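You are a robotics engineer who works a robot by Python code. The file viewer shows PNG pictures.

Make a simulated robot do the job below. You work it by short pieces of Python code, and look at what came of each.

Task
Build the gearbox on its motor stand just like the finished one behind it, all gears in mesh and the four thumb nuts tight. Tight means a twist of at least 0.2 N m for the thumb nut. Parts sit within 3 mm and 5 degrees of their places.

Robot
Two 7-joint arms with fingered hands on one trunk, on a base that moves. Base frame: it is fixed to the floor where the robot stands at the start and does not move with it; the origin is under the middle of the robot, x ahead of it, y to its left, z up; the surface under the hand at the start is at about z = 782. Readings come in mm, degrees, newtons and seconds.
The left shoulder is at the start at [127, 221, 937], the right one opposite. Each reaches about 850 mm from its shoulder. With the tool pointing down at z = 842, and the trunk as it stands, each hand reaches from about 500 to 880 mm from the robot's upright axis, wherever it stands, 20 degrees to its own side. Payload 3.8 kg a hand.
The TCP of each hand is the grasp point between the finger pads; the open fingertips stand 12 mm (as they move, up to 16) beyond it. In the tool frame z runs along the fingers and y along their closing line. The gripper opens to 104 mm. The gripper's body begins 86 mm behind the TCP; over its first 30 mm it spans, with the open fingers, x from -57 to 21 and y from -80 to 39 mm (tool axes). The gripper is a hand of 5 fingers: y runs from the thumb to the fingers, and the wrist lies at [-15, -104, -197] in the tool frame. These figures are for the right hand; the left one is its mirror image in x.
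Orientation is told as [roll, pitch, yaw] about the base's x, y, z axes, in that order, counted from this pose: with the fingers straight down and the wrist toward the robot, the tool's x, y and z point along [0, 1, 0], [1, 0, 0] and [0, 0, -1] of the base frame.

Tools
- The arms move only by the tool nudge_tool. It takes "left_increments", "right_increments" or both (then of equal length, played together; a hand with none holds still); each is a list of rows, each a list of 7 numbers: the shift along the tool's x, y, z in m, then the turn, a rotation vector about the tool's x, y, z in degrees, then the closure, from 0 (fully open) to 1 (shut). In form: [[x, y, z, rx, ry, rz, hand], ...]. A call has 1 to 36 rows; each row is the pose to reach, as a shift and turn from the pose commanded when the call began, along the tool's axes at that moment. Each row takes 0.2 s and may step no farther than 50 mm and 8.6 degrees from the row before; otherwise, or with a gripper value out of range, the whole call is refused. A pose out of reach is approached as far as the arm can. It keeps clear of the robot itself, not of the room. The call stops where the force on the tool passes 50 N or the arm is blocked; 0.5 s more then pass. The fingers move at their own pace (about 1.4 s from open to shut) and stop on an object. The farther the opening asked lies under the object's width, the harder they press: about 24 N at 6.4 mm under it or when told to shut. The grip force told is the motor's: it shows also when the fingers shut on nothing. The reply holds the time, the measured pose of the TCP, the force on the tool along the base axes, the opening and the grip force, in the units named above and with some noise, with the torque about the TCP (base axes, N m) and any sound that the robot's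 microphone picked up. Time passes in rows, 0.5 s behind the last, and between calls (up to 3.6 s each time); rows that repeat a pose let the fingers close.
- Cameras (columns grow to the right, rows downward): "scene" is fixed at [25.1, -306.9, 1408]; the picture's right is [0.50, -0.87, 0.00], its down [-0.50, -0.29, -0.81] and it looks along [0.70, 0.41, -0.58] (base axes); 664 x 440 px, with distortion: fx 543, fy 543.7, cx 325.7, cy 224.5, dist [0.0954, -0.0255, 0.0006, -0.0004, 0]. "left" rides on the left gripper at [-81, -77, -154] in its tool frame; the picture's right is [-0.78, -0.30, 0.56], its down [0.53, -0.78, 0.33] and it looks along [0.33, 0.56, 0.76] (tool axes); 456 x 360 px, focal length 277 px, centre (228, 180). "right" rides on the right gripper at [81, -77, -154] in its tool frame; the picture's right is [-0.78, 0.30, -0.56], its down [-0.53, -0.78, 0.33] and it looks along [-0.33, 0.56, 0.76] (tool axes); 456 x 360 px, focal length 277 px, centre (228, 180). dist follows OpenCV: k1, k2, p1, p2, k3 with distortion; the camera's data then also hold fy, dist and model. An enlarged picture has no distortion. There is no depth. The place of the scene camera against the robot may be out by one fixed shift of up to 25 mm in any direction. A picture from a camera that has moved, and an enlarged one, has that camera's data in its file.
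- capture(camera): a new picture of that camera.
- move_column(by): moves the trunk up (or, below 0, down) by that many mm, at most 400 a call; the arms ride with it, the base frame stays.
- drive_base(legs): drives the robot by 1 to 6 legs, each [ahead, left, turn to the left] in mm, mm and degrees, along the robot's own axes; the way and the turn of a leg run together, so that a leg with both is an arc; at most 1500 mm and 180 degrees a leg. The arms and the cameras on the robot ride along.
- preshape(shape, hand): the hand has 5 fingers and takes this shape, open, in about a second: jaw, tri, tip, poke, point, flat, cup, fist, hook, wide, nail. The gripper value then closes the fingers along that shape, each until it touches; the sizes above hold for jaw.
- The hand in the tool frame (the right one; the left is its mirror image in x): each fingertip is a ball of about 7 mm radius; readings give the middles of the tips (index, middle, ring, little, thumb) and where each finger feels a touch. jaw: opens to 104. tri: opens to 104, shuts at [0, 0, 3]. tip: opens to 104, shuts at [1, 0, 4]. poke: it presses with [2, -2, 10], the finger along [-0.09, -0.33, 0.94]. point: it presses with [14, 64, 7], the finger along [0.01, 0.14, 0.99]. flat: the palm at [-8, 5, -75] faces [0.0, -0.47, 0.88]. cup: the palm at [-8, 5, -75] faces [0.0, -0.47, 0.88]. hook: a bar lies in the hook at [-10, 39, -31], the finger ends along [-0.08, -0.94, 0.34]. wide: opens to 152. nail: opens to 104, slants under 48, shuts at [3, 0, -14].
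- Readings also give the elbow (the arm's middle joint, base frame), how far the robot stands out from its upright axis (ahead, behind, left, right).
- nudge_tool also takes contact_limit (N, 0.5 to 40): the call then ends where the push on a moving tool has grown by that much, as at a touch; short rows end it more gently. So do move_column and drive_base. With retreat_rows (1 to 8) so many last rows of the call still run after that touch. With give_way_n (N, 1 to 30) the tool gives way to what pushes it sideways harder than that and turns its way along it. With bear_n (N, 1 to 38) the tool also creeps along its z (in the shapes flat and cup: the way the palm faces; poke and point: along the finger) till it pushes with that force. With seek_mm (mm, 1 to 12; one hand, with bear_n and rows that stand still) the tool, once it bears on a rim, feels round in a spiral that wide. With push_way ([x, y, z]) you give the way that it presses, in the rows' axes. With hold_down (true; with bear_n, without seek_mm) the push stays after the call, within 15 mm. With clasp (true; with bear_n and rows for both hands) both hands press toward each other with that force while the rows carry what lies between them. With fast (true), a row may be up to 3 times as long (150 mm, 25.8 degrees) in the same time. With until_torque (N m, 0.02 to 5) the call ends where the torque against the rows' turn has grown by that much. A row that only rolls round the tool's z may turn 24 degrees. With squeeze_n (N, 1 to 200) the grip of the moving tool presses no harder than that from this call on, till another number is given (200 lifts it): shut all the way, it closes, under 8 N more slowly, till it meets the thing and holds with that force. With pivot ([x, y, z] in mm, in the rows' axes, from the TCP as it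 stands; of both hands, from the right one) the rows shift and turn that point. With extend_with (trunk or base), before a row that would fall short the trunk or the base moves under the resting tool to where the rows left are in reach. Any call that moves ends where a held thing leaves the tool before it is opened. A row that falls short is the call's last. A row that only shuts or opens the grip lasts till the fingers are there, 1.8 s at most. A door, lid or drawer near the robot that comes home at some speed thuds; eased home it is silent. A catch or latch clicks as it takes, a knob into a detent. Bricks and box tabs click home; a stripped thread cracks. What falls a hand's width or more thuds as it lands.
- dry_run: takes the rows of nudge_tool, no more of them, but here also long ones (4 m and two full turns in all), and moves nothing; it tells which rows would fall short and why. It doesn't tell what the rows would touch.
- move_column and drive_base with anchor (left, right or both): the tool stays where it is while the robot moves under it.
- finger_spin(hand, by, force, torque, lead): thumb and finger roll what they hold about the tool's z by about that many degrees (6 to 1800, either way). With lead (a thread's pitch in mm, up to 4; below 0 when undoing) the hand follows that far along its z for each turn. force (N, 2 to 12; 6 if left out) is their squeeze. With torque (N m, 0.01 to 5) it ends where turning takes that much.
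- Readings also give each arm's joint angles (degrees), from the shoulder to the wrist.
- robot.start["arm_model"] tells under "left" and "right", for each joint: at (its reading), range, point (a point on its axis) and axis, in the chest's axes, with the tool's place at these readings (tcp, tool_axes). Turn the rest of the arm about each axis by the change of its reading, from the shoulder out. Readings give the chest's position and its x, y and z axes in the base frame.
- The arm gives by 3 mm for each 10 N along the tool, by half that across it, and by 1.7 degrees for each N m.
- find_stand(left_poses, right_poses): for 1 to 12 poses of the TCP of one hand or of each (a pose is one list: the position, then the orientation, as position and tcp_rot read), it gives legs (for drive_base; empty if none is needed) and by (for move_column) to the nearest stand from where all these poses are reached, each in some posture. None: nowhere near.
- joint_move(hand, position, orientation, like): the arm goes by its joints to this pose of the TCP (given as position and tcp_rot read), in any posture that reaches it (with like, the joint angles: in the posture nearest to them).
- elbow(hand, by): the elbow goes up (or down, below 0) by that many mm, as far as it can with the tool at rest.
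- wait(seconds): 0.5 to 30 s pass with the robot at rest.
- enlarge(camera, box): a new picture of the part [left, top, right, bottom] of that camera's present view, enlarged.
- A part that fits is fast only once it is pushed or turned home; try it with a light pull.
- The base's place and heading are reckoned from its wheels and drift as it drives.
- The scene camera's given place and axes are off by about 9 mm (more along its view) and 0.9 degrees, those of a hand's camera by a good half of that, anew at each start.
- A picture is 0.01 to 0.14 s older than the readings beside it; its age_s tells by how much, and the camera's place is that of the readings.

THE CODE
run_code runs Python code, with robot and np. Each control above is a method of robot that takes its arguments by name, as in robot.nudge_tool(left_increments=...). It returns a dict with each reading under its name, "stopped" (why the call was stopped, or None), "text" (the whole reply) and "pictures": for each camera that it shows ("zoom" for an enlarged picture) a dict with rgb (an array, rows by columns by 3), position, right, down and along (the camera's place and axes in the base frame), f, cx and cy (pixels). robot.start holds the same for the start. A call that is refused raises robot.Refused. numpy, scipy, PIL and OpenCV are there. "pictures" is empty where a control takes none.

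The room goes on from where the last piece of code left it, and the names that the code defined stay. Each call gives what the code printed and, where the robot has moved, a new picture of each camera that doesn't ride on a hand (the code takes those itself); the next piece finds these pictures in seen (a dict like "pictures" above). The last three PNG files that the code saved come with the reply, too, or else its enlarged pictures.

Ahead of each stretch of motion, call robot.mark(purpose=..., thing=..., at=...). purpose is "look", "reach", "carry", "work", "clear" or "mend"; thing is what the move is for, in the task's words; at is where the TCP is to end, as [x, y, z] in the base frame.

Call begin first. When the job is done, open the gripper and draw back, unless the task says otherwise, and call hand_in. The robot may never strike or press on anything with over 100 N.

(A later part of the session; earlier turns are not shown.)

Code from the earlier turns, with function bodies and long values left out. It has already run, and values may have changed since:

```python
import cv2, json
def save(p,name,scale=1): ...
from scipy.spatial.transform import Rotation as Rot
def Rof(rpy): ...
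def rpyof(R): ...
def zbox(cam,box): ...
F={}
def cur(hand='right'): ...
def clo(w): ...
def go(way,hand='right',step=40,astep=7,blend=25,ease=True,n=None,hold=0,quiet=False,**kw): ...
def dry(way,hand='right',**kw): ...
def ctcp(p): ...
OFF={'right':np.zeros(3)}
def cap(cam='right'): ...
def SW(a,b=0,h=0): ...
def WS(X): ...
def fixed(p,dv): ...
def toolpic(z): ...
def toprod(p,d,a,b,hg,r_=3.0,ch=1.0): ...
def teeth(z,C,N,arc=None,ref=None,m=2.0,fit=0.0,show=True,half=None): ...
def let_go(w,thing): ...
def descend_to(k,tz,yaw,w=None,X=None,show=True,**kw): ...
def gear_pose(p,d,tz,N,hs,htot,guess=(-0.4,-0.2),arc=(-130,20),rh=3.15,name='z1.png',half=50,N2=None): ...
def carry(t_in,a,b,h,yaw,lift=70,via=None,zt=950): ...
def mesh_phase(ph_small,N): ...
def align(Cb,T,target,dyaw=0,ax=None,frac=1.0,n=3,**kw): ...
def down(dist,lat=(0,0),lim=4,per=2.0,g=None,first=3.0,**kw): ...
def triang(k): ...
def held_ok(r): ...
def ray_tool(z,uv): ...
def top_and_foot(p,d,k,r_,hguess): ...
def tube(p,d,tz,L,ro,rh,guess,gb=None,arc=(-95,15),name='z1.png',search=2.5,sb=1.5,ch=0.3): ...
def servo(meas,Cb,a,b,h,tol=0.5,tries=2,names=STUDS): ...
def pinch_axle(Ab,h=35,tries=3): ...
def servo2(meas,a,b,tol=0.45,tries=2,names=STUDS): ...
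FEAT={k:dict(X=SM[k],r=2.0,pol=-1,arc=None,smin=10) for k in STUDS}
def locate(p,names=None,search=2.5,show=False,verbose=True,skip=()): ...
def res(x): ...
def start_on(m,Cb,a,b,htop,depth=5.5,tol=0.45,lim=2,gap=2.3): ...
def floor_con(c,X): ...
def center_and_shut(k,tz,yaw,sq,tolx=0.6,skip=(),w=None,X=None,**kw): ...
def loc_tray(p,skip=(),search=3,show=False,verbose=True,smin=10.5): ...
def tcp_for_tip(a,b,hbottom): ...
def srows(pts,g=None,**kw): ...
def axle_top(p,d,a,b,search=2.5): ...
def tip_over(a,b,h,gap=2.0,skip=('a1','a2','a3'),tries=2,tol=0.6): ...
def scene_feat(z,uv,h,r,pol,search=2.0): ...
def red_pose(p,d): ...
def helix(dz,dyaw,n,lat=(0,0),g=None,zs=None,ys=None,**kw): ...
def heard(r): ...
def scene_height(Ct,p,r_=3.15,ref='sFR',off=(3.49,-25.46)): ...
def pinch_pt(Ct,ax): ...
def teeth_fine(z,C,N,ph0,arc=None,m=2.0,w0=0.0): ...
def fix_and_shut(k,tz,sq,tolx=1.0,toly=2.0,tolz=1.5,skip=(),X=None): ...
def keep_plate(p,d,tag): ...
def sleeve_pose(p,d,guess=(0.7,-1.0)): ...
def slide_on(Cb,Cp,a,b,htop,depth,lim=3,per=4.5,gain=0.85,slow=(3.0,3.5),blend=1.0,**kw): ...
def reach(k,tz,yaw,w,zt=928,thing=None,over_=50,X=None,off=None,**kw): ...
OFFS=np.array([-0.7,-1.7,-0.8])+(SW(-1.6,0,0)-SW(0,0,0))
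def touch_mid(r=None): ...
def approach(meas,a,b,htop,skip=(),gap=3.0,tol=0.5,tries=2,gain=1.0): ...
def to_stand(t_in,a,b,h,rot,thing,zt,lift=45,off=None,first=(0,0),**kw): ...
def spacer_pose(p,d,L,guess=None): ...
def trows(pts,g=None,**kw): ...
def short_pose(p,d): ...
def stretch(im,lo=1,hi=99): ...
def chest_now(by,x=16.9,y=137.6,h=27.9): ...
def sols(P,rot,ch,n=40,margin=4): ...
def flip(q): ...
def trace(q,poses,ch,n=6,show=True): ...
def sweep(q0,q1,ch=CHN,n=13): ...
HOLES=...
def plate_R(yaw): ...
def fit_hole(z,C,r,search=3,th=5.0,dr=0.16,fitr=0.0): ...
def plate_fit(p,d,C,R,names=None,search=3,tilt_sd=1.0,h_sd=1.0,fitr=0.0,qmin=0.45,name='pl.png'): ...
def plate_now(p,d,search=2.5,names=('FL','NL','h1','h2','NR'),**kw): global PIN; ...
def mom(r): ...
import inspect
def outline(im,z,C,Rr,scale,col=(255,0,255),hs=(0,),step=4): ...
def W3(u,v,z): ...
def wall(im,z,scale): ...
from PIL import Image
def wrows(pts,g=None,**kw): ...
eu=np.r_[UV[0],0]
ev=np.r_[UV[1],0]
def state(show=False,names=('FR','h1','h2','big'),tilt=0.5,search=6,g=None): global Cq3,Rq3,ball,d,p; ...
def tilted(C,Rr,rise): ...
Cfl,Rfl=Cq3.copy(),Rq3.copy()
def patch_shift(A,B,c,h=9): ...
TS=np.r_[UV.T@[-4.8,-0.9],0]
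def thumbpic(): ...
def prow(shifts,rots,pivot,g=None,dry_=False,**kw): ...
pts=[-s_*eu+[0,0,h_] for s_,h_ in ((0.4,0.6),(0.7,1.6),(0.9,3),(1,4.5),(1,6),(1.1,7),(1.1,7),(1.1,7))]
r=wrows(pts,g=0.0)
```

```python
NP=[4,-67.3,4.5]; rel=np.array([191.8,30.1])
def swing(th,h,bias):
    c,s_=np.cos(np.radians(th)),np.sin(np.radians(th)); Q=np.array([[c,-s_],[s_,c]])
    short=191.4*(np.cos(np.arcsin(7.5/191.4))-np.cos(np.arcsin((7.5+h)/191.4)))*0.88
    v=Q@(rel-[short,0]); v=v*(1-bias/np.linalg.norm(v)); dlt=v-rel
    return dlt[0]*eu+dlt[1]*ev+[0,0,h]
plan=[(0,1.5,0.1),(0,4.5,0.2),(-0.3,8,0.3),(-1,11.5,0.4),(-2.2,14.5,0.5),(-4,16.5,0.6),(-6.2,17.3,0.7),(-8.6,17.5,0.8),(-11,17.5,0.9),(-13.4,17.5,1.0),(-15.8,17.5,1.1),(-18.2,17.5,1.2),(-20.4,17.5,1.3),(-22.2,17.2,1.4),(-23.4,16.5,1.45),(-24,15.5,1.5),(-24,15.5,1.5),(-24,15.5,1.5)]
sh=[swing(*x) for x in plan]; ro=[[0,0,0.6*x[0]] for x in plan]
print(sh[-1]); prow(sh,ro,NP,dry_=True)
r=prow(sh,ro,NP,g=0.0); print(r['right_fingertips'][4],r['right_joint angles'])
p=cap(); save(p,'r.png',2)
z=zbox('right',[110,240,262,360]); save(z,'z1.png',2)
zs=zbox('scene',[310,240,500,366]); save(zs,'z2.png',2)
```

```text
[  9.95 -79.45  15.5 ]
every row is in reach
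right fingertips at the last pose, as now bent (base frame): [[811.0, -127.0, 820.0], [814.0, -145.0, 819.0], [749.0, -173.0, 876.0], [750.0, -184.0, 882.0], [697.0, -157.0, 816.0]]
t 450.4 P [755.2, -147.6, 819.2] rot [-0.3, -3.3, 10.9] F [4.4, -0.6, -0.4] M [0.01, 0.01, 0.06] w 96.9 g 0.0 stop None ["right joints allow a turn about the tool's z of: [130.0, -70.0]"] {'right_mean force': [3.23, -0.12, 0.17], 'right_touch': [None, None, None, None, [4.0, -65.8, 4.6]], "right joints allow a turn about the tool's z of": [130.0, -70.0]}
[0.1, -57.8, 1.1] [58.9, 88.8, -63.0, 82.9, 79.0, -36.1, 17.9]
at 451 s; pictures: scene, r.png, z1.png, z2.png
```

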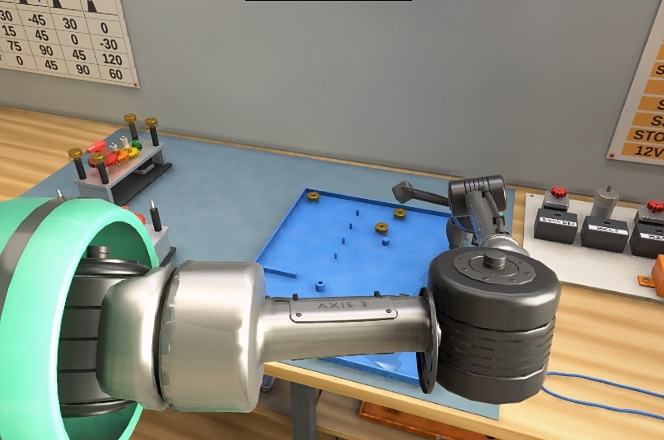

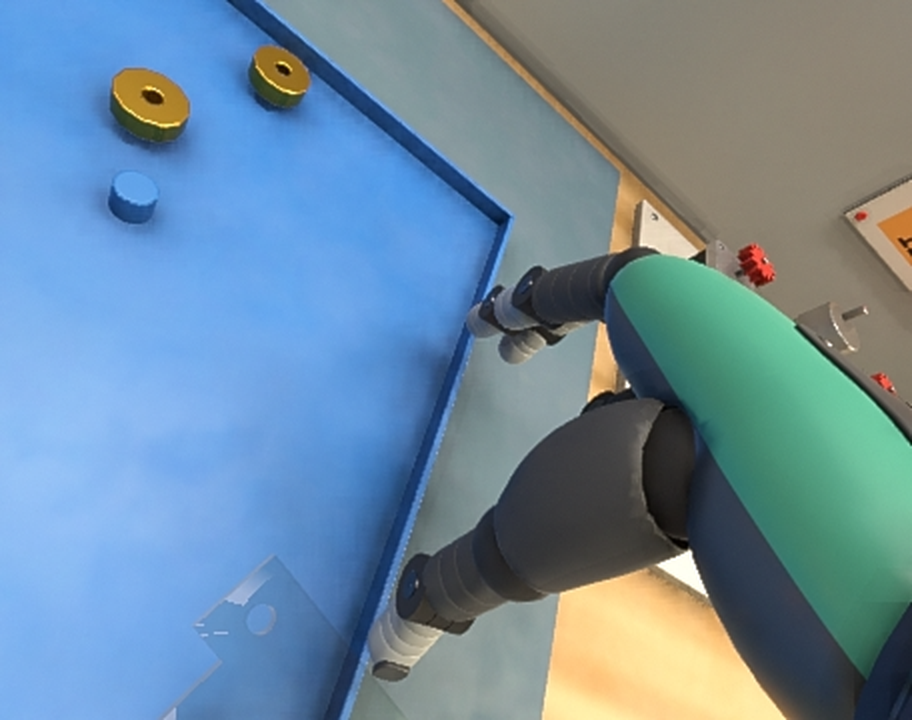

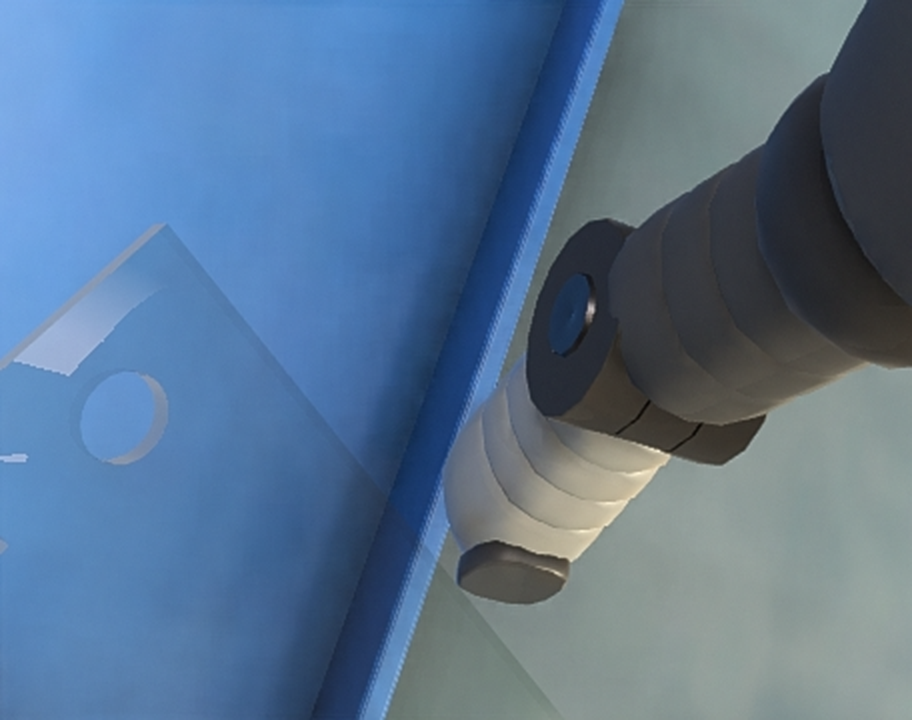

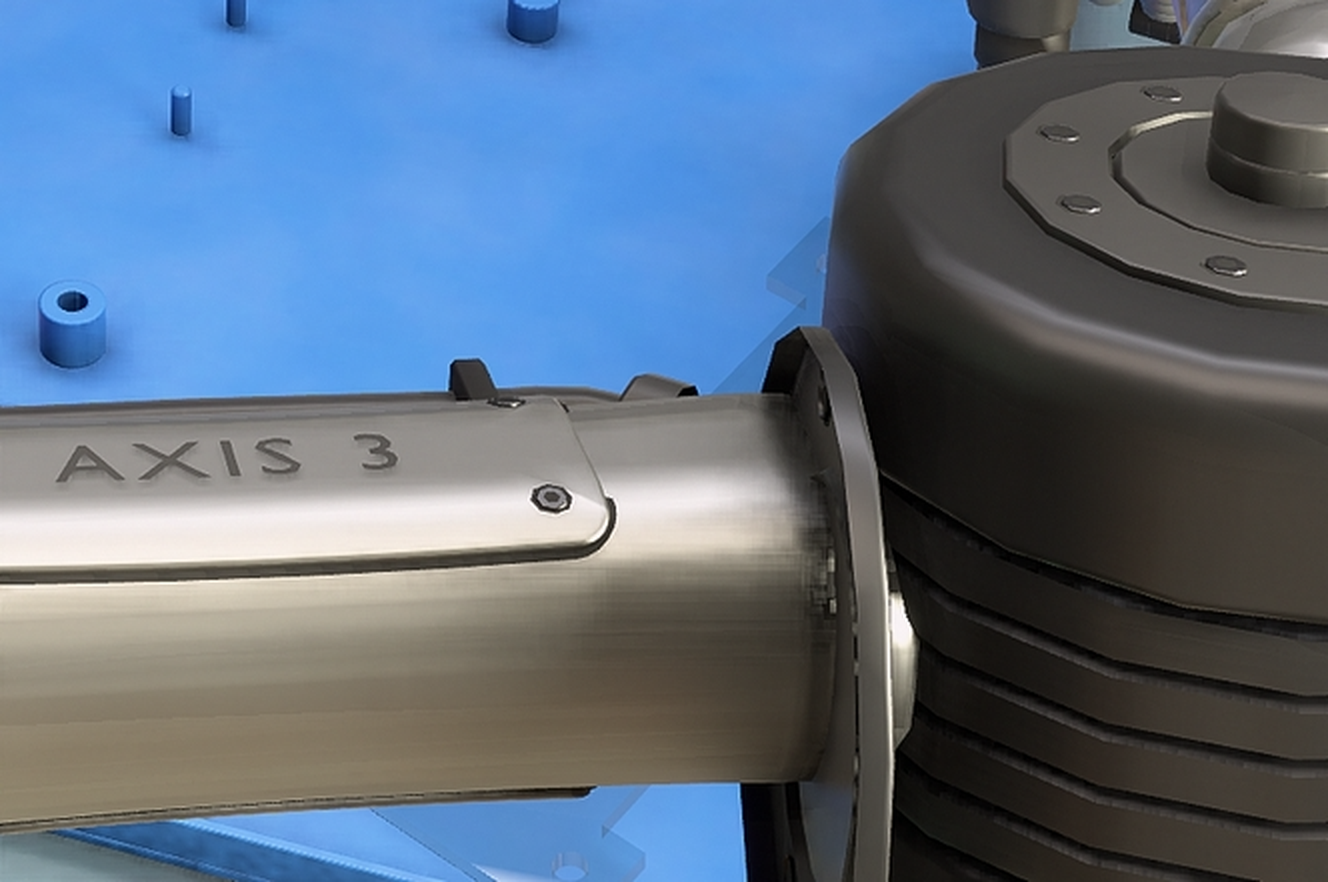

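```python
d=loc_tray(p,search=8,show=False); print(OFF)
# plate turned about its near right corner
cor=Cfl+TS+Rfl@[95.7,-36,-5]
def plate_at(th,rise):
    yawb=102.0+th; Rr=plate_R(yawb); an=np.arcsin(rise/191.4)
    Rr=Rot.from_rotvec(an*Rr[:,1]).as_matrix()@Rr
    if Rr[2,0]>0: Rr=Rot.from_rotvec(-2*an*Rr[:,1]).as_matrix()@Rr
    return cor-Rr@[95.7,-36,-5],Rr
Cg,Rg=plate_at(-24,23)
z=fixed(zbox('right',[60,240,212,360]),d); im=cv2.resize(z['rgb'],None,fx=2,fy=2,interpolation=cv2.INTER_CUBIC)
outline(im,z,Cg,Rg,2,step=3); Image.fromarray(im).save('z1.png')
print('nut in plate',Rg.T@(F['nutD']-Cg))
```

```text
locate [ 0.25  0.01 -0.11  0.09 -0.85  1.04] {'nutB': 0.21, 'nutC': 0.18}
{'right': array([-3.93, -4.06, -0.18])}
nut in plate [-55.62  -8.91  -9.98]
at 455 s; pictures: z1.png
```

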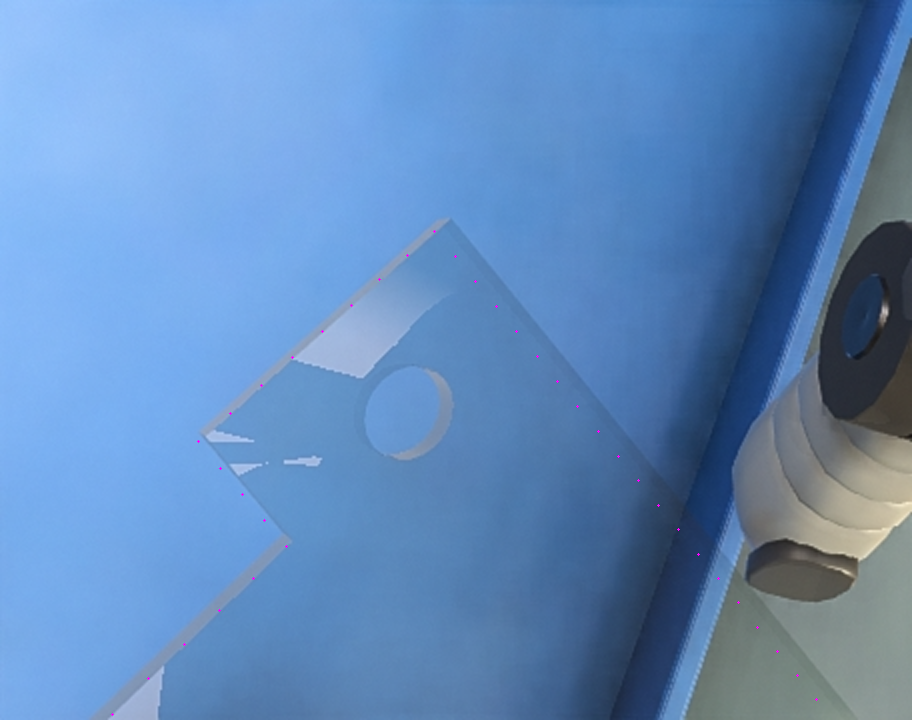

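```python
dirp=np.array([np.cos(np.radians(-12)),np.sin(np.radians(-12)),0])
robot.mark(purpose="clear",thing="clear plate",at=(cur()[0]+9*dirp-[0,0,7]).tolist())
pts=[s_*dirp+[0,0,h_] for s_,h_ in ((0.1,-1.5),(0.3,-3.5),(0.5,-5.3),(0.7,-6.5),(0.9,-7.2),(2,-7.2),(4,-7),(7,-6.5),(10,-4),(12,2))]
r=wrows(pts,g=0.0); heard(r)
Cg,Rg=plate_at(-24,17.9); Cg=Cg+[-2.5,-1,0]
Rh=Rg@np.diag([1,1,-1])
print(rpyof(Rh),Cg)
Tg=Cg+Rg@[-1,0,0.2]+[-1,-2.5,-0.5]
robot.mark(purpose="reach",thing="clear plate",at=Tg.tolist())
way=[(cur()[0]+[3,0,24],None,0.05),(Tg+Rg@[-30,0,48],Rh,clo(68)),(Tg+Rg@[0,0,32],Rh,clo(66))]
dry(way,blend=25)
r=go(way,blend=25)
print(r['right_fingertips'],r['right_joint angles'])
p=cap(); save(p,'r.png',2)
```

```text
t 457.2 P [766.0, -149.5, 821.0] rot [-0.1, -3.0, 10.7] F [0.4, 0.2, -1.1] M [-0.04, 0.01, 0.01] w 99.2 g 0.1 stop None ["right joints allow a turn about the tool's z of: [120.0, -60.0]"] {"right joints allow a turn about the tool's z of": [120.0, -60.0]}
[]
[-5.37  0.   78.  ] [ 596.99 -127.05  800.27]
every row is in reach
right fingertips at the last pose, as now bent (base frame): [[598.0, -69.0, 829.0], [616.0, -73.0, 829.0], [612.0, -140.0, 891.0], [622.0, -143.0, 898.0], [582.0, -187.0, 831.0]]
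t 460.3 P [594.4, -129.5, 833.2] rot [-5.5, 0.2, 77.7] F [0.0, -0.2, 0.2] M [0.0, 0.04, -0.03] w 65.9 g 0.1 stop None ["right joints allow a turn about the tool's z of: [40.0, -130.0]"] {"right joints allow a turn about the tool's z of": [40.0, -130.0]}
[[8.8, 40.1, 4.1], [-9.5, 38.9, 4.1], [-24.9, -7.0, -55.2], [-37.4, -8.0, -62.0], [0.3, -40.1, 3.7]] [62.8, 107.5, -74.2, 98.8, 136.3, -49.7, -81.2]
at 460 s; pictures: scene, r.png
```

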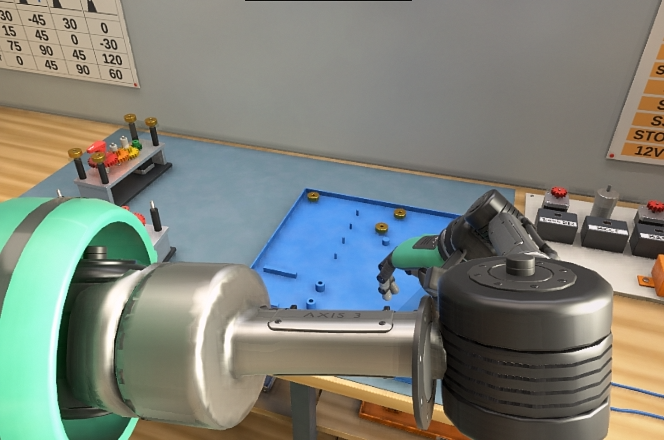

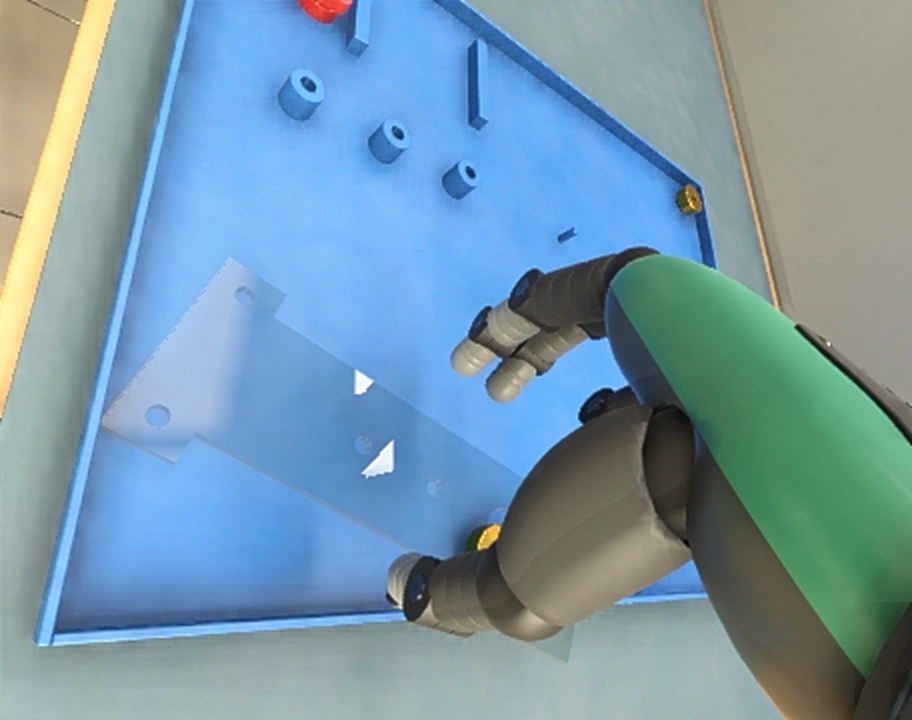

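```python
d=np.zeros(6); print(OFF)
Cq,Rq=plate_fit(p,d,Cg,Rg,names=('FL','NL','h1','h2'),search=6,tilt_sd=1.0,h_sd=2.0)
Cq,Rq=plate_fit(p,d,Cq,Rq,names=('FL','NL','h1','h2'),search=1.5,tilt_sd=1.0,h_sd=2.0)
T_,Rt_=ctcp(p); print('plate in tool',Rt_.T@(Cq-T_),'turn',Rot.from_matrix(Rt_.T@Rq@np.diag([1,1,-1])).as_rotvec(degrees=True))
print('near corners z',[(Cq+Rq@[95.7,b_,-5])[2] for b_ in (36,-36)],Cq)
z=zbox('right',[40,110,320,340]); im=cv2.resize(z['rgb'],None,fx=2,fy=2,interpolation=cv2.INTER_CUBIC)
outline(im,z,Cq,Rq,2); Image.fromarray(im).save('z1.png')
```

```text
{'right': array([ 0.03, -0.88, -0.96])}
plate moved [-0.55 -0.38  1.08  0.16 -0.64 -0.35] {'FL': 0.03, 'NL': 0.05, 'h1': 0.22, 'h2': 0.08} yaw 77.66 slope along a -5.94 b 0.29
plate moved [ 0.08  0.23 -0.66  0.06  0.5   0.18] {'FL': 0.0, 'NL': 0.0, 'h1': 0.01, 'h2': 0.01} yaw 77.83 slope along a -5.44 b 0.25
plate in tool [ 1.47  2.15 33.48] turn [-0.74  0.17  0.44]
near corners z [np.float64(786.7731864508473), np.float64(786.4634707145524)] [ 596.52 -127.2   800.69]
at 460 s; pictures: pl.png, z1.png
```

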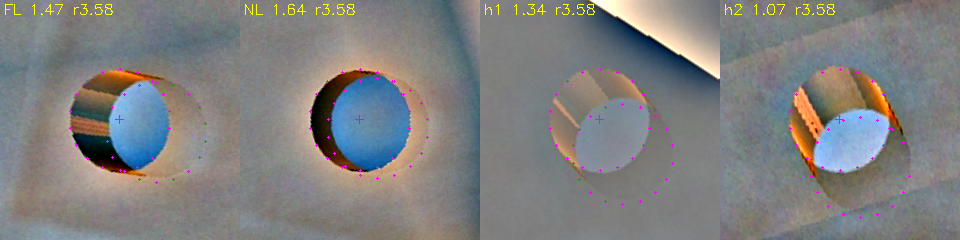

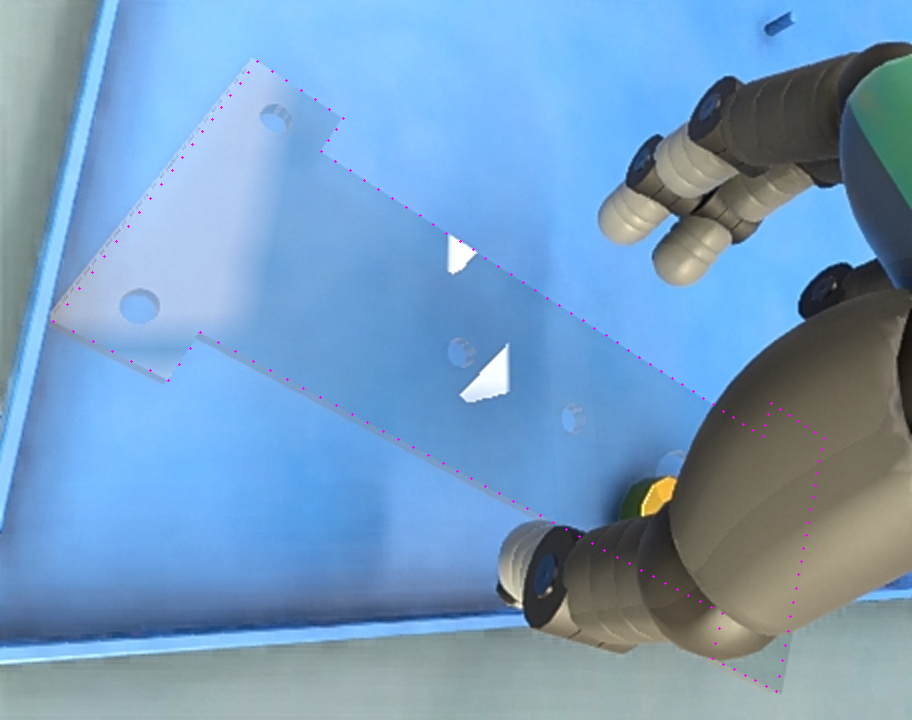

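```python
pts=[(0.8,1.0,3,clo(65)),(1.7,2.2,9,clo(64)),(2,2.5,16,clo(63)),(2,2.5,22,clo(62)),(2,2.5,27,clo(62)),(2,2.5,30.5,clo(62)),(2,2.5,32.3,clo(62)),(2,2.5,33.3,clo(62))]
r=trows(pts,contact_limit=3); print(r['right_fingertips'])
p=cap()
Cq,Rq=plate_fit(p,d,Cq,Rq,names=('FL','NL','h1','h2'),search=3,tilt_sd=0.5,h_sd=1.5)
Cq,Rq=plate_fit(p,d,Cq,Rq,names=('FL','NL','h1','h2'),search=1.5,tilt_sd=0.5,h_sd=1.5)
T_,Rt_=ctcp(p); print('plate in tool',Rt_.T@(Cq-T_),'turn',Rot.from_matrix(Rt_.T@Rq@np.diag([1,1,-1])).as_rotvec(degrees=True))
z=zbox('right',[160,160,340,310]); im=cv2.resize(z['rgb'],None,fx=2,fy=2,interpolation=cv2.INTER_CUBIC)
outline(im,z,Cq,Rq,2,hs=(0,-5)); Image.fromarray(im).save('z1.png')
```

```text
t 462.3 P [596.6, -125.6, 799.0] rot [-5.4, 0.2, 77.7] F [-0.3, 0.3, 0.3] M [-0.01, 0.01, -0.03] w 61.7 g 0.0 stop None ["right joints allow a turn about the tool's z of: [40.0, -130.0]"] {"right joints allow a turn about the tool's z of": [40.0, -130.0]}
[[9.5, 37.8, 3.6], [-8.2, 38.3, 3.7], [-24.9, -7.0, -55.2], [-36.2, -8.7, -61.7], [-0.2, -38.4, 3.7]]
plate moved [-1.61  0.87 -0.71 -0.15  0.02  0.07] {'FL': 0.01, 'NL': 0.01, 'h1': 0.0, 'h2': 0.0} yaw 77.90 slope along a -5.45 b 0.10
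plate moved [-0.05 -0.02  0.08 -0.11  0.07  0.02] {'FL': 0.03, 'NL': 0.03, 'h1': 0.04, 'h2': 0.03} yaw 77.92 slope along a -5.40 b -0.02
plate in tool [-0.91 -2.39 -0.9 ] turn [-0.56  0.08  0.37]
at 462 s; pictures: scene, pl.png, z1.png
```

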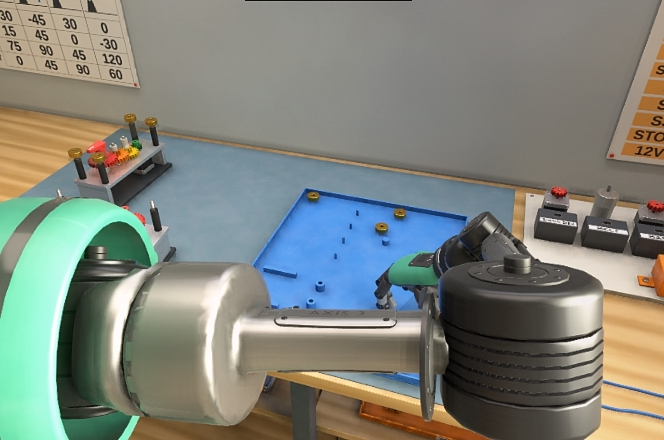

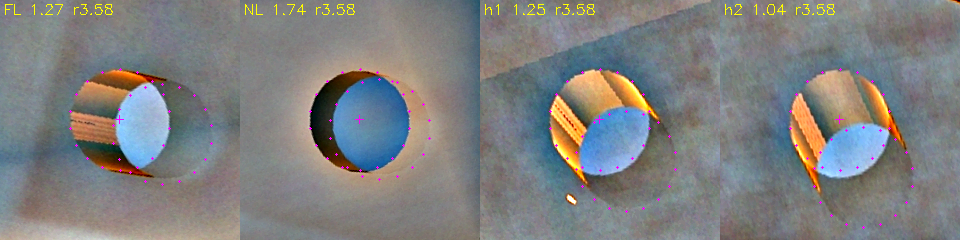

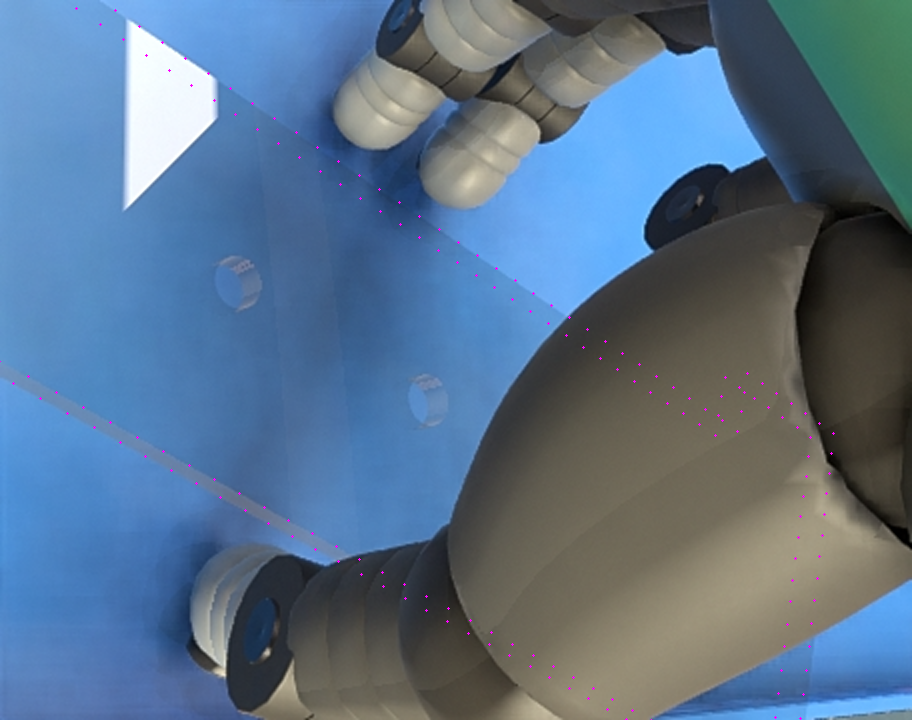

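```python
r=trows([(-0.3,-1.7,-0.7,clo(58)),(-0.3,-1.7,-0.7,1.0),(-0.3,-1.7,-0.7,1.0)],squeeze_n=6); print(r['right_fingertips'])
p=cap()
Cq,Rq=plate_fit(p,d,Cq,Rq,names=('FL','NL','h1','h2'),search=3,tilt_sd=0.8,h_sd=1.5)
Cq,Rq=plate_fit(p,d,Cq,Rq,names=('FL','NL','h1','h2'),search=1.5,tilt_sd=0.8,h_sd=1.5)
T_,Rt_=ctcp(p); PIN=(Rt_.T@(Cq-T_),Rt_.T@Rq); print('plate in tool',PIN[0],'turn',Rot.from_matrix(Rt_.T@Rq@np.diag([1,1,-1])).as_rotvec(degrees=True))
z=zbox('right',[160,160,340,310]); im=cv2.resize(z['rgb'],None,fx=2,fy=2,interpolation=cv2.INTER_CUBIC)
outline(im,z,Cq,Rq,2,hs=(0,-5)); Image.fromarray(im).save('z1.png')
```

```text
t 464.2 P [594.7, -128.3, 799.7] rot [-5.4, 0.2, 77.7] F [0.0, 0.2, 0.1] M [0.02, -0.01, 0.01] w 45.4 g 5.8 stop None ["right joints allow a turn about the tool's z of: [40.0, -130.0]"] {'right_mean force': [0.11, -0.33, 0.01], 'right_touch': [[9.2, 23.6, 3.6], [-8.4, 24.0, 3.9], None, None, [0.0, -25.9, 3.3]], "right joints allow a turn about the tool's z of": [40.0, -130.0]}
[[9.5, 28.8, 3.6], [-8.1, 29.8, 4.1], [-25.0, -7.5, -61.1], [-36.0, -7.7, -66.9], [-0.4, -30.3, 3.4]]
plate moved [ 2.58 -0.14 -0.12  0.05  0.09  0.08] {'FL': 0.01, 'NL': 0.01, 'h1': 0.02, 'h2': 0.01} yaw 78.00 slope along a -5.30 b 0.00
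plate moved [-0.06 -0.03  0.09 -0.25  0.24  0.06] {'FL': 0.02, 'NL': 0.02, 'h1': 0.02, 'h2': 0.02} yaw 78.07 slope along a -5.11 b -0.29
plate in tool [-0.81 -0.75 -0.33] turn [-0.22  0.28  0.19]
at 464 s; pictures: scene, pl.png, z1.png
```

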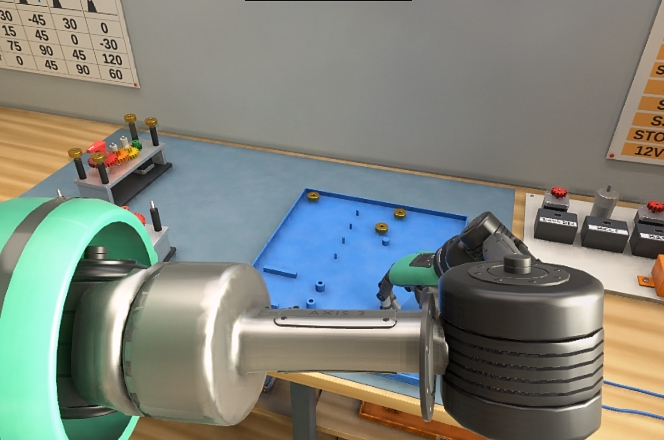

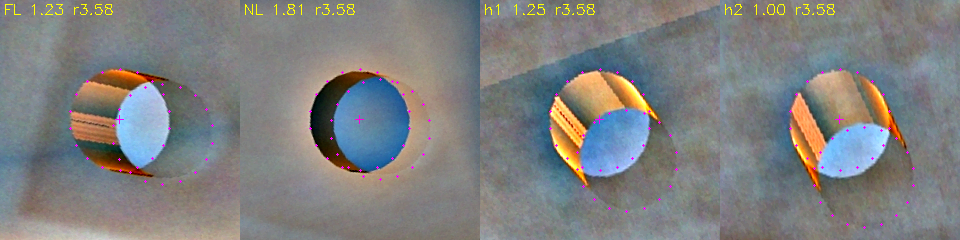

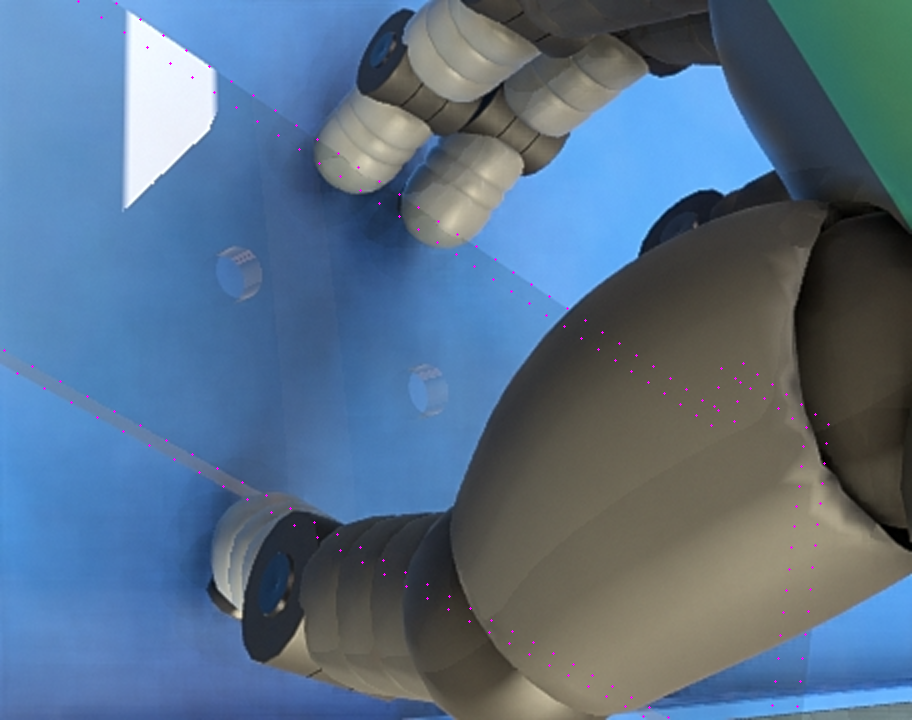

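```python
Tn=SW(0,0,75)-Rof([0,0,17.5])@PIN[0]+OFFS
robot.mark(purpose="carry",thing="clear plate",at=Tn.tolist())
P_now,R_now=cur()
r=go([(P_now+2*eu+[0,0,8],None),(P_now+6*eu+4*ev+[0,0,36],[0,0,77])],step=12,blend=6); heard(r)
print(r['right_fingertips'])
p=cap(); out=plate_now(p,np.zeros(6),names=('FL','NL','h1','h2'),search=3)
out=plate_now(p,np.zeros(6),names=('FL','NL','h1','h2'),search=1.5)
save(p,'r.png',2)
```

```text
t 465.7 P [599.9, -123.8, 835.3] rot [-0.4, -0.1, 77.3] F [0.3, -0.3, -0.5] M [-0.03, -0.03, 0.01] w 45.4 g 5.8 stop None ["right joints allow a turn about the tool's z of: [40.0, -120.0]"] {'right_touch': [[7.9, 24.0, 4.7], [-8.8, 24.1, 3.9], None, None, [0.5, -25.8, 3.0]], "right joints allow a turn about the tool's z of": [40.0, -120.0]}
[]
[[8.8, 28.7, 4.5], [-8.1, 29.8, 4.1], [-25.3, -5.0, -65.3], [-37.4, -4.6, -70.9], [1.4, -31.1, 3.1]]
plate moved [-0.16  0.1  -0.31  0.48 -0.21 -0.64] {'FL': 0.01, 'NL': 0.01, 'h1': 0.02, 'h2': 0.01} yaw 77.06 slope along a -0.21 b 0.58
in tool [-0.63 -0.68 -0.02] turn [-0.74  0.18  0.83]
plate moved [-0.    0.    0.01  0.16 -0.14 -0.02] {'FL': 0.01, 'NL': 0.02, 'h1': 0.03, 'h2': 0.02} yaw 77.04 slope along a -0.30 b 0.77
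in tool [-0.63 -0.68 -0.03] turn [-0.92  0.08  0.85]
at 466 s; pictures: scene, pl.png, r.png
```

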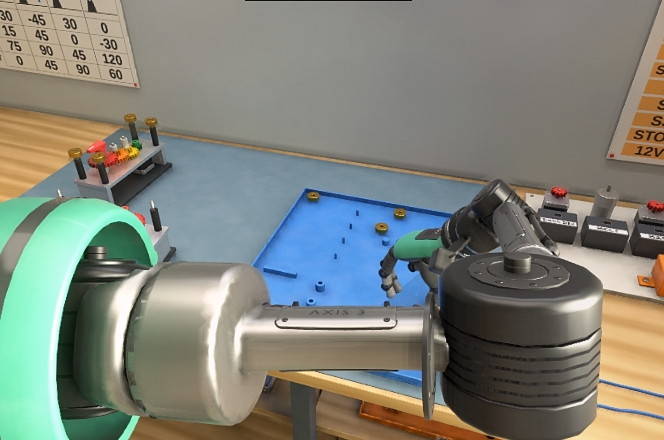

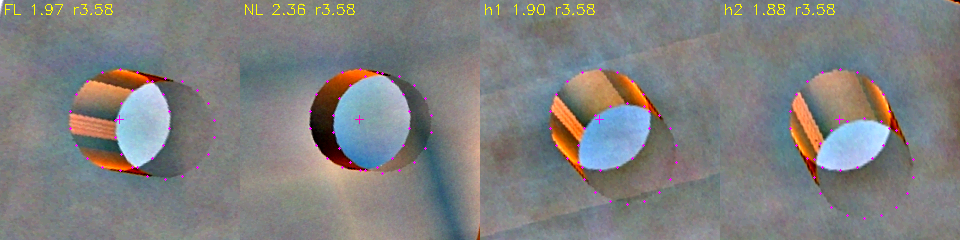

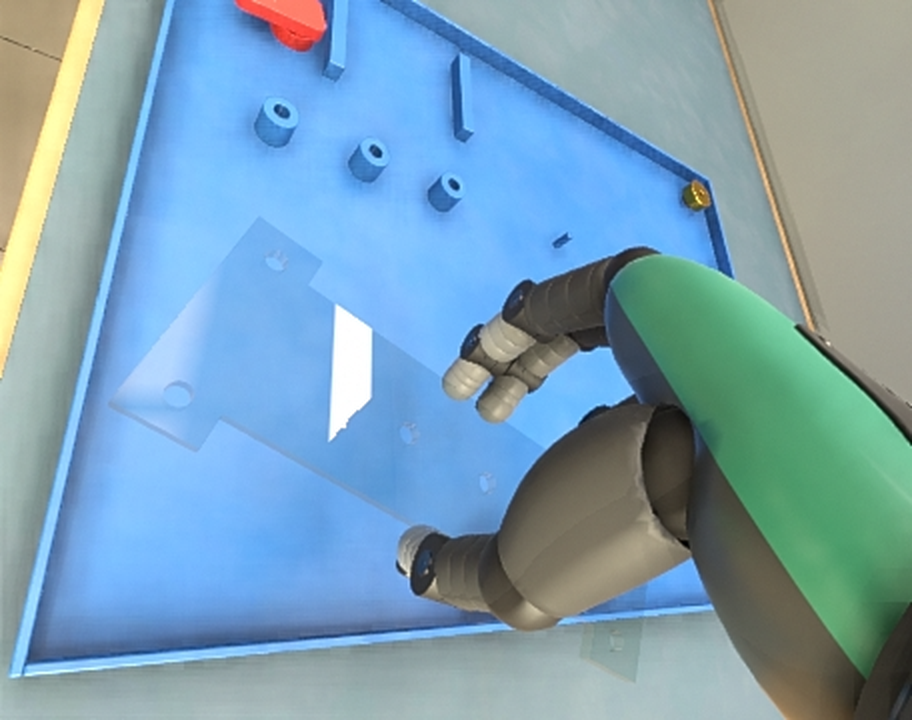

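```python
Rdes=plate_R(17.5)@PIN[1].T; print(rpyof(Rdes),OFFS)
rp=rpyof(Rdes); rp[:2]*=0.5
Tn=SW(0,0,75)-Rof(rp)@PIN[0]+OFFS
P_now=cur()[0]
way=[(P_now+[-12,40,50],[0,0,72]),(np.array([530,170,940.]),[0,0,38]),(np.array([Tn[0],Tn[1],936.]),rp),(Tn,rp)]
dry(way,blend=40)
r=go(way,blend=40); heard(r); print(r['right_joint angles'])
p=cap(); save(p,'r.png',2)
```

```text
[-0.08  0.92 18.35] [-0.22 -3.23 -0.8 ]
every row is in reach
right fingertips at the last pose, as now bent (base frame): [[516.0, 414.0, 917.0], [522.0, 399.0, 917.0], [495.0, 372.0, 988.0], [499.0, 361.0, 993.0], [462.0, 388.0, 919.0]]
t 469.5 P [492.7, 396.8, 922.0] rot [0.3, 0.8, 18.3] F [0.1, 0.1, -1.2] M [0.0, 0.03, 0.01] w 45.4 g 5.9 stop None ["right joints allow a turn about the tool's z of: [110.0, -160.0]"] {'right_touch': [[8.3, 23.6, 4.1], [-7.8, 24.1, 3.5], None, None, [0.4, -25.7, 2.9]], "right joints allow a turn about the tool's z of": [110.0, -160.0]}
[]
[79.3, 17.7, -64.9, 100.8, 35.0, -103.4, 73.4]
at 470 s; pictures: scene, r.png
```

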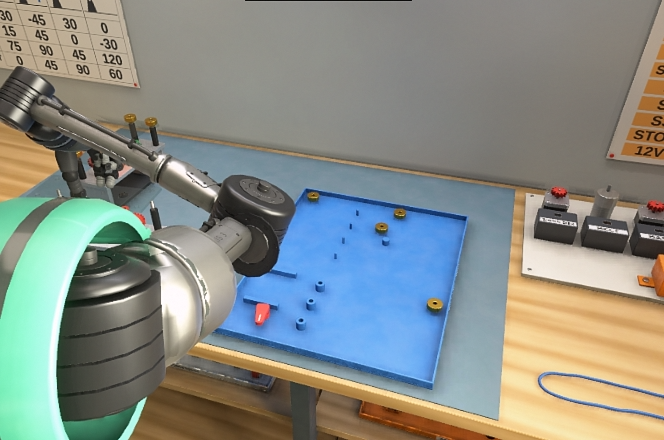

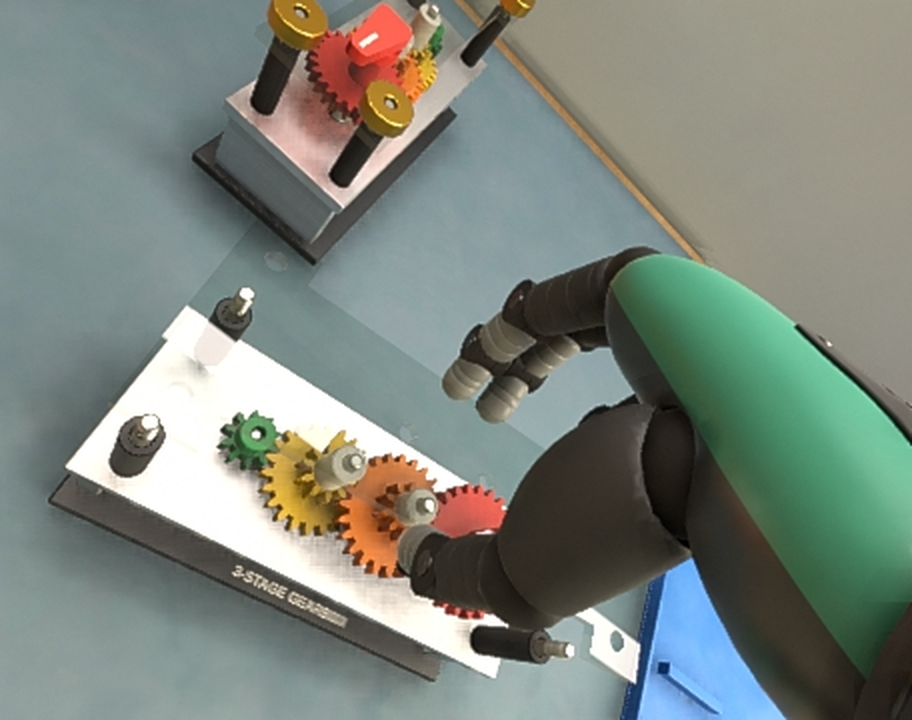

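```python
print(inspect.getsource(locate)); print({k:(np.round(WS(v[0]),2),v[1:]) for k,v in FEAT.items()})
d=locate(p,skip=('sFR','hub'),search=5,show=True); print(OFF)
out=plate_now(p,d,search=2.5); out=plate_now(p,d,search=1.2)
Cq,Rq,T_,Rt_=out
for k,((a,b),r_) in HOLES.items(): print(k,WS(Cq+Rq@[a,b,-5])-[a,b,0])
```

```text
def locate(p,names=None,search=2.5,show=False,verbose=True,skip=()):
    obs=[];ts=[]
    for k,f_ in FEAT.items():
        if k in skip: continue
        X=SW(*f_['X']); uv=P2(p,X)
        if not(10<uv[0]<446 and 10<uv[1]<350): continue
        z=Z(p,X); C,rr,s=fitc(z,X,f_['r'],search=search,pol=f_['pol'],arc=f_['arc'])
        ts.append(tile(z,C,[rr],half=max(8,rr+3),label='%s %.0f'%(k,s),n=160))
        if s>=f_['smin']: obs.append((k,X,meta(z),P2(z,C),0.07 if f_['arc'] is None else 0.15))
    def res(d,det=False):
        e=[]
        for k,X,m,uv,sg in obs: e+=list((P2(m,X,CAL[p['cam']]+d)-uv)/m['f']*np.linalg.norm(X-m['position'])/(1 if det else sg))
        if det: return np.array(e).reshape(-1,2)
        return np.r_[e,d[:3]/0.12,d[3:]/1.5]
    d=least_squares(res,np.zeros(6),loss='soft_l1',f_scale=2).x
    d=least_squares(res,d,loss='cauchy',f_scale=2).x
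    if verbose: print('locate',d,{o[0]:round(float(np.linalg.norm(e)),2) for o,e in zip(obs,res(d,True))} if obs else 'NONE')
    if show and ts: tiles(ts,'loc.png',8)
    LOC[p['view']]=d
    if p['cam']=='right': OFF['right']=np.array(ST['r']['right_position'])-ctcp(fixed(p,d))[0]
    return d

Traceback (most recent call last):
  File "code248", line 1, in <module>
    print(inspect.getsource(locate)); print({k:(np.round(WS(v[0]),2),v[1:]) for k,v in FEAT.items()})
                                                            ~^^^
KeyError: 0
at 470 s; pictures: none, as the robot has not moved
```

```python
print(FEAT)
d=locate(p,skip=('sFR','hub'),search=5,show=True); print(OFF)
out=plate_now(p,d,search=2.5); out=plate_now(p,d,search=1.2)
Cq,Rq,T_,Rt_=out
for k,((a,b),r_) in HOLES.items(): print(k,WS(Cq+Rq@[a,b,-5])-[a,b,0])
```

```text
{'sFL': {'X': (85, 26, 57.35), 'r': 2.0, 'pol': -1, 'arc': None, 'smin': 10}, 'sNL': {'X': (85, -26, 57.35), 'r': 2.0, 'pol': -1, 'arc': None, 'smin': 10}, 'sFR': {'X': (-85, 26, 57.35), 'r': 2.0, 'pol': -1, 'arc': None, 'smin': 10}, 'sNR': {'X': (-85, -26, 57.35), 'r': 2.0, 'pol': -1, 'arc': None, 'smin': 10}, 'hub': {'X': (-49.12, 0.07, 54.3), 'r': 3.15, 'pol': 1, 'arc': None, 'smin': 12}}
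locate [-0.04  0.03  0.14  0.8  -0.25  1.35] {'sFL': 0.0, 'sNL': 0.01, 'sNR': 0.01}
{'right': array([-1.88, -2.26, -1.23])}
plate moved [-0.04 -0.03 -0.32 -0.19  0.05 -0.03] {'FL': 0.03, 'NL': 0.05, 'h1': 0.03, 'h2': 0.02, 'NR': 0.01} yaw 17.90 slope along a 0.12 b -0.20
in tool [-0.64 -0.72  0.29] turn [-0.81 -0.08  0.88]
plate moved [-0.04 -0.01  0.03  0.03  0.07  0.01] {'FL': 0.03, 'NL': 0.05, 'h1': 0.02, 'h2': 0.02, 'NR': 0.02} yaw 17.91 slope along a 0.17 b -0.26
in tool [-0.64 -0.76  0.25] turn [-0.76 -0.03  0.87]
FL [-2.    4.41 72.48]
NL [-2.37  4.41 72.72]
FR [-2.    5.62 71.98]
NR [-2.37  5.62 72.21]
h1 [-2.19  4.87 72.41]
h2 [-2.19  5.11 72.31]
big [-2.18  5.36 72.2 ]
at 470 s; pictures: loc.png, pl.png
```

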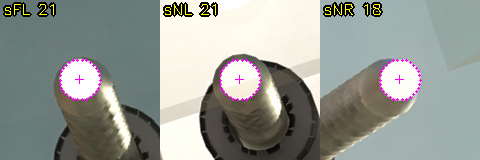

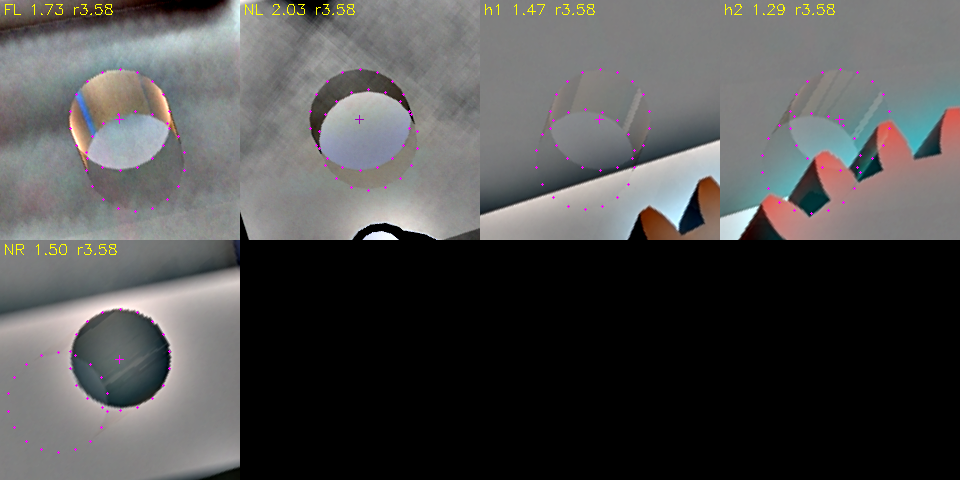

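```python
def plate_move(Cq,Rq,T_,Rt_,hs,gain=1.0,fs=None,tilt=1.0,**kw):
    """bring the plate's middle over (0,0) with its bottom at the heights hs; fs: share of the correction in each row"""
    B=WS(Cq+Rq@[0,0,-5]); e=gain*(SW(0,0,0)-SW(B[0],B[1],0)); w=Rot.from_matrix(plate_R(17.5)@Rq.T).as_rotvec(degrees=True)*[tilt,tilt,gain]
    fs=fs or [1]*len(hs); fs=list(fs)+[1]*(len(hs)-len(fs))
    print('fix',e,w)
    return prow([e*f_+[0,0,h_-B[2]] for h_,f_ in zip(hs,fs)],[w*f_ for f_ in fs],PIN[0],**kw)
def plate_look(skip=('sFR','hub'),names=('FL','NL','h1','h2','NR')):
    global p,d
    p=cap(); d=locate(p,skip=skip,search=4,show=True)
    out=plate_now(p,d,search=1.5,names=names); Cq,Rq=out[:2]
    print({k:np.round(WS(Cq+Rq@[a,b,-5])-[a,b,0],2).tolist() for k,((a,b),r_) in HOLES.items() if k in('FL','NL','FR','NR','big')})
    return out
r=plate_move(*out,hs=[71,68.5,65.5,63,61.5],fs=[0.5,0.9,1],contact_limit=2)
out=plate_look()
```

```text
fix [-5.44  0.58  0.  ] [-0.08 -0.3  -0.41]
t 470.8 P [484.9, 398.1, 911.2] rot [0.0, 0.3, 17.9] F [0.4, 0.5, -0.3] M [0.03, 0.0, 0.04] w 45.4 g 6.3 stop None ["right joints allow a turn about the tool's z of: [110.0, -170.0]"] {'right_touch': [[8.5, 23.6, 4.4], [-7.9, 23.8, 4.3], None, None, [1.2, -26.3, 2.7]], "right joints allow a turn about the tool's z of": [110.0, -170.0]}
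locate [-0.05  0.05  0.1   0.57 -0.92  0.72] {'sFL': 0.04, 'sNL': 0.04}
plate moved [ 0.1   0.02 -0.1  -0.13 -0.03 -0.04] {'FL': 0.06, 'NL': 0.07, 'h1': 0.03, 'h2': 0.05, 'NR': 0.02} yaw 17.46 slope along a -0.17 b 0.12
in tool [-0.65 -0.66  0.35] turn [-0.74 -0.16  0.91]
{'FL': [1.22, -1.99, 60.44], 'NL': [1.26, -1.99, 60.33], 'FR': [1.22, -2.11, 60.95], 'NR': [1.26, -2.11, 60.84], 'big': [1.24, -2.09, 60.79]}
at 471 s; pictures: scene, loc.png, pl.png
```

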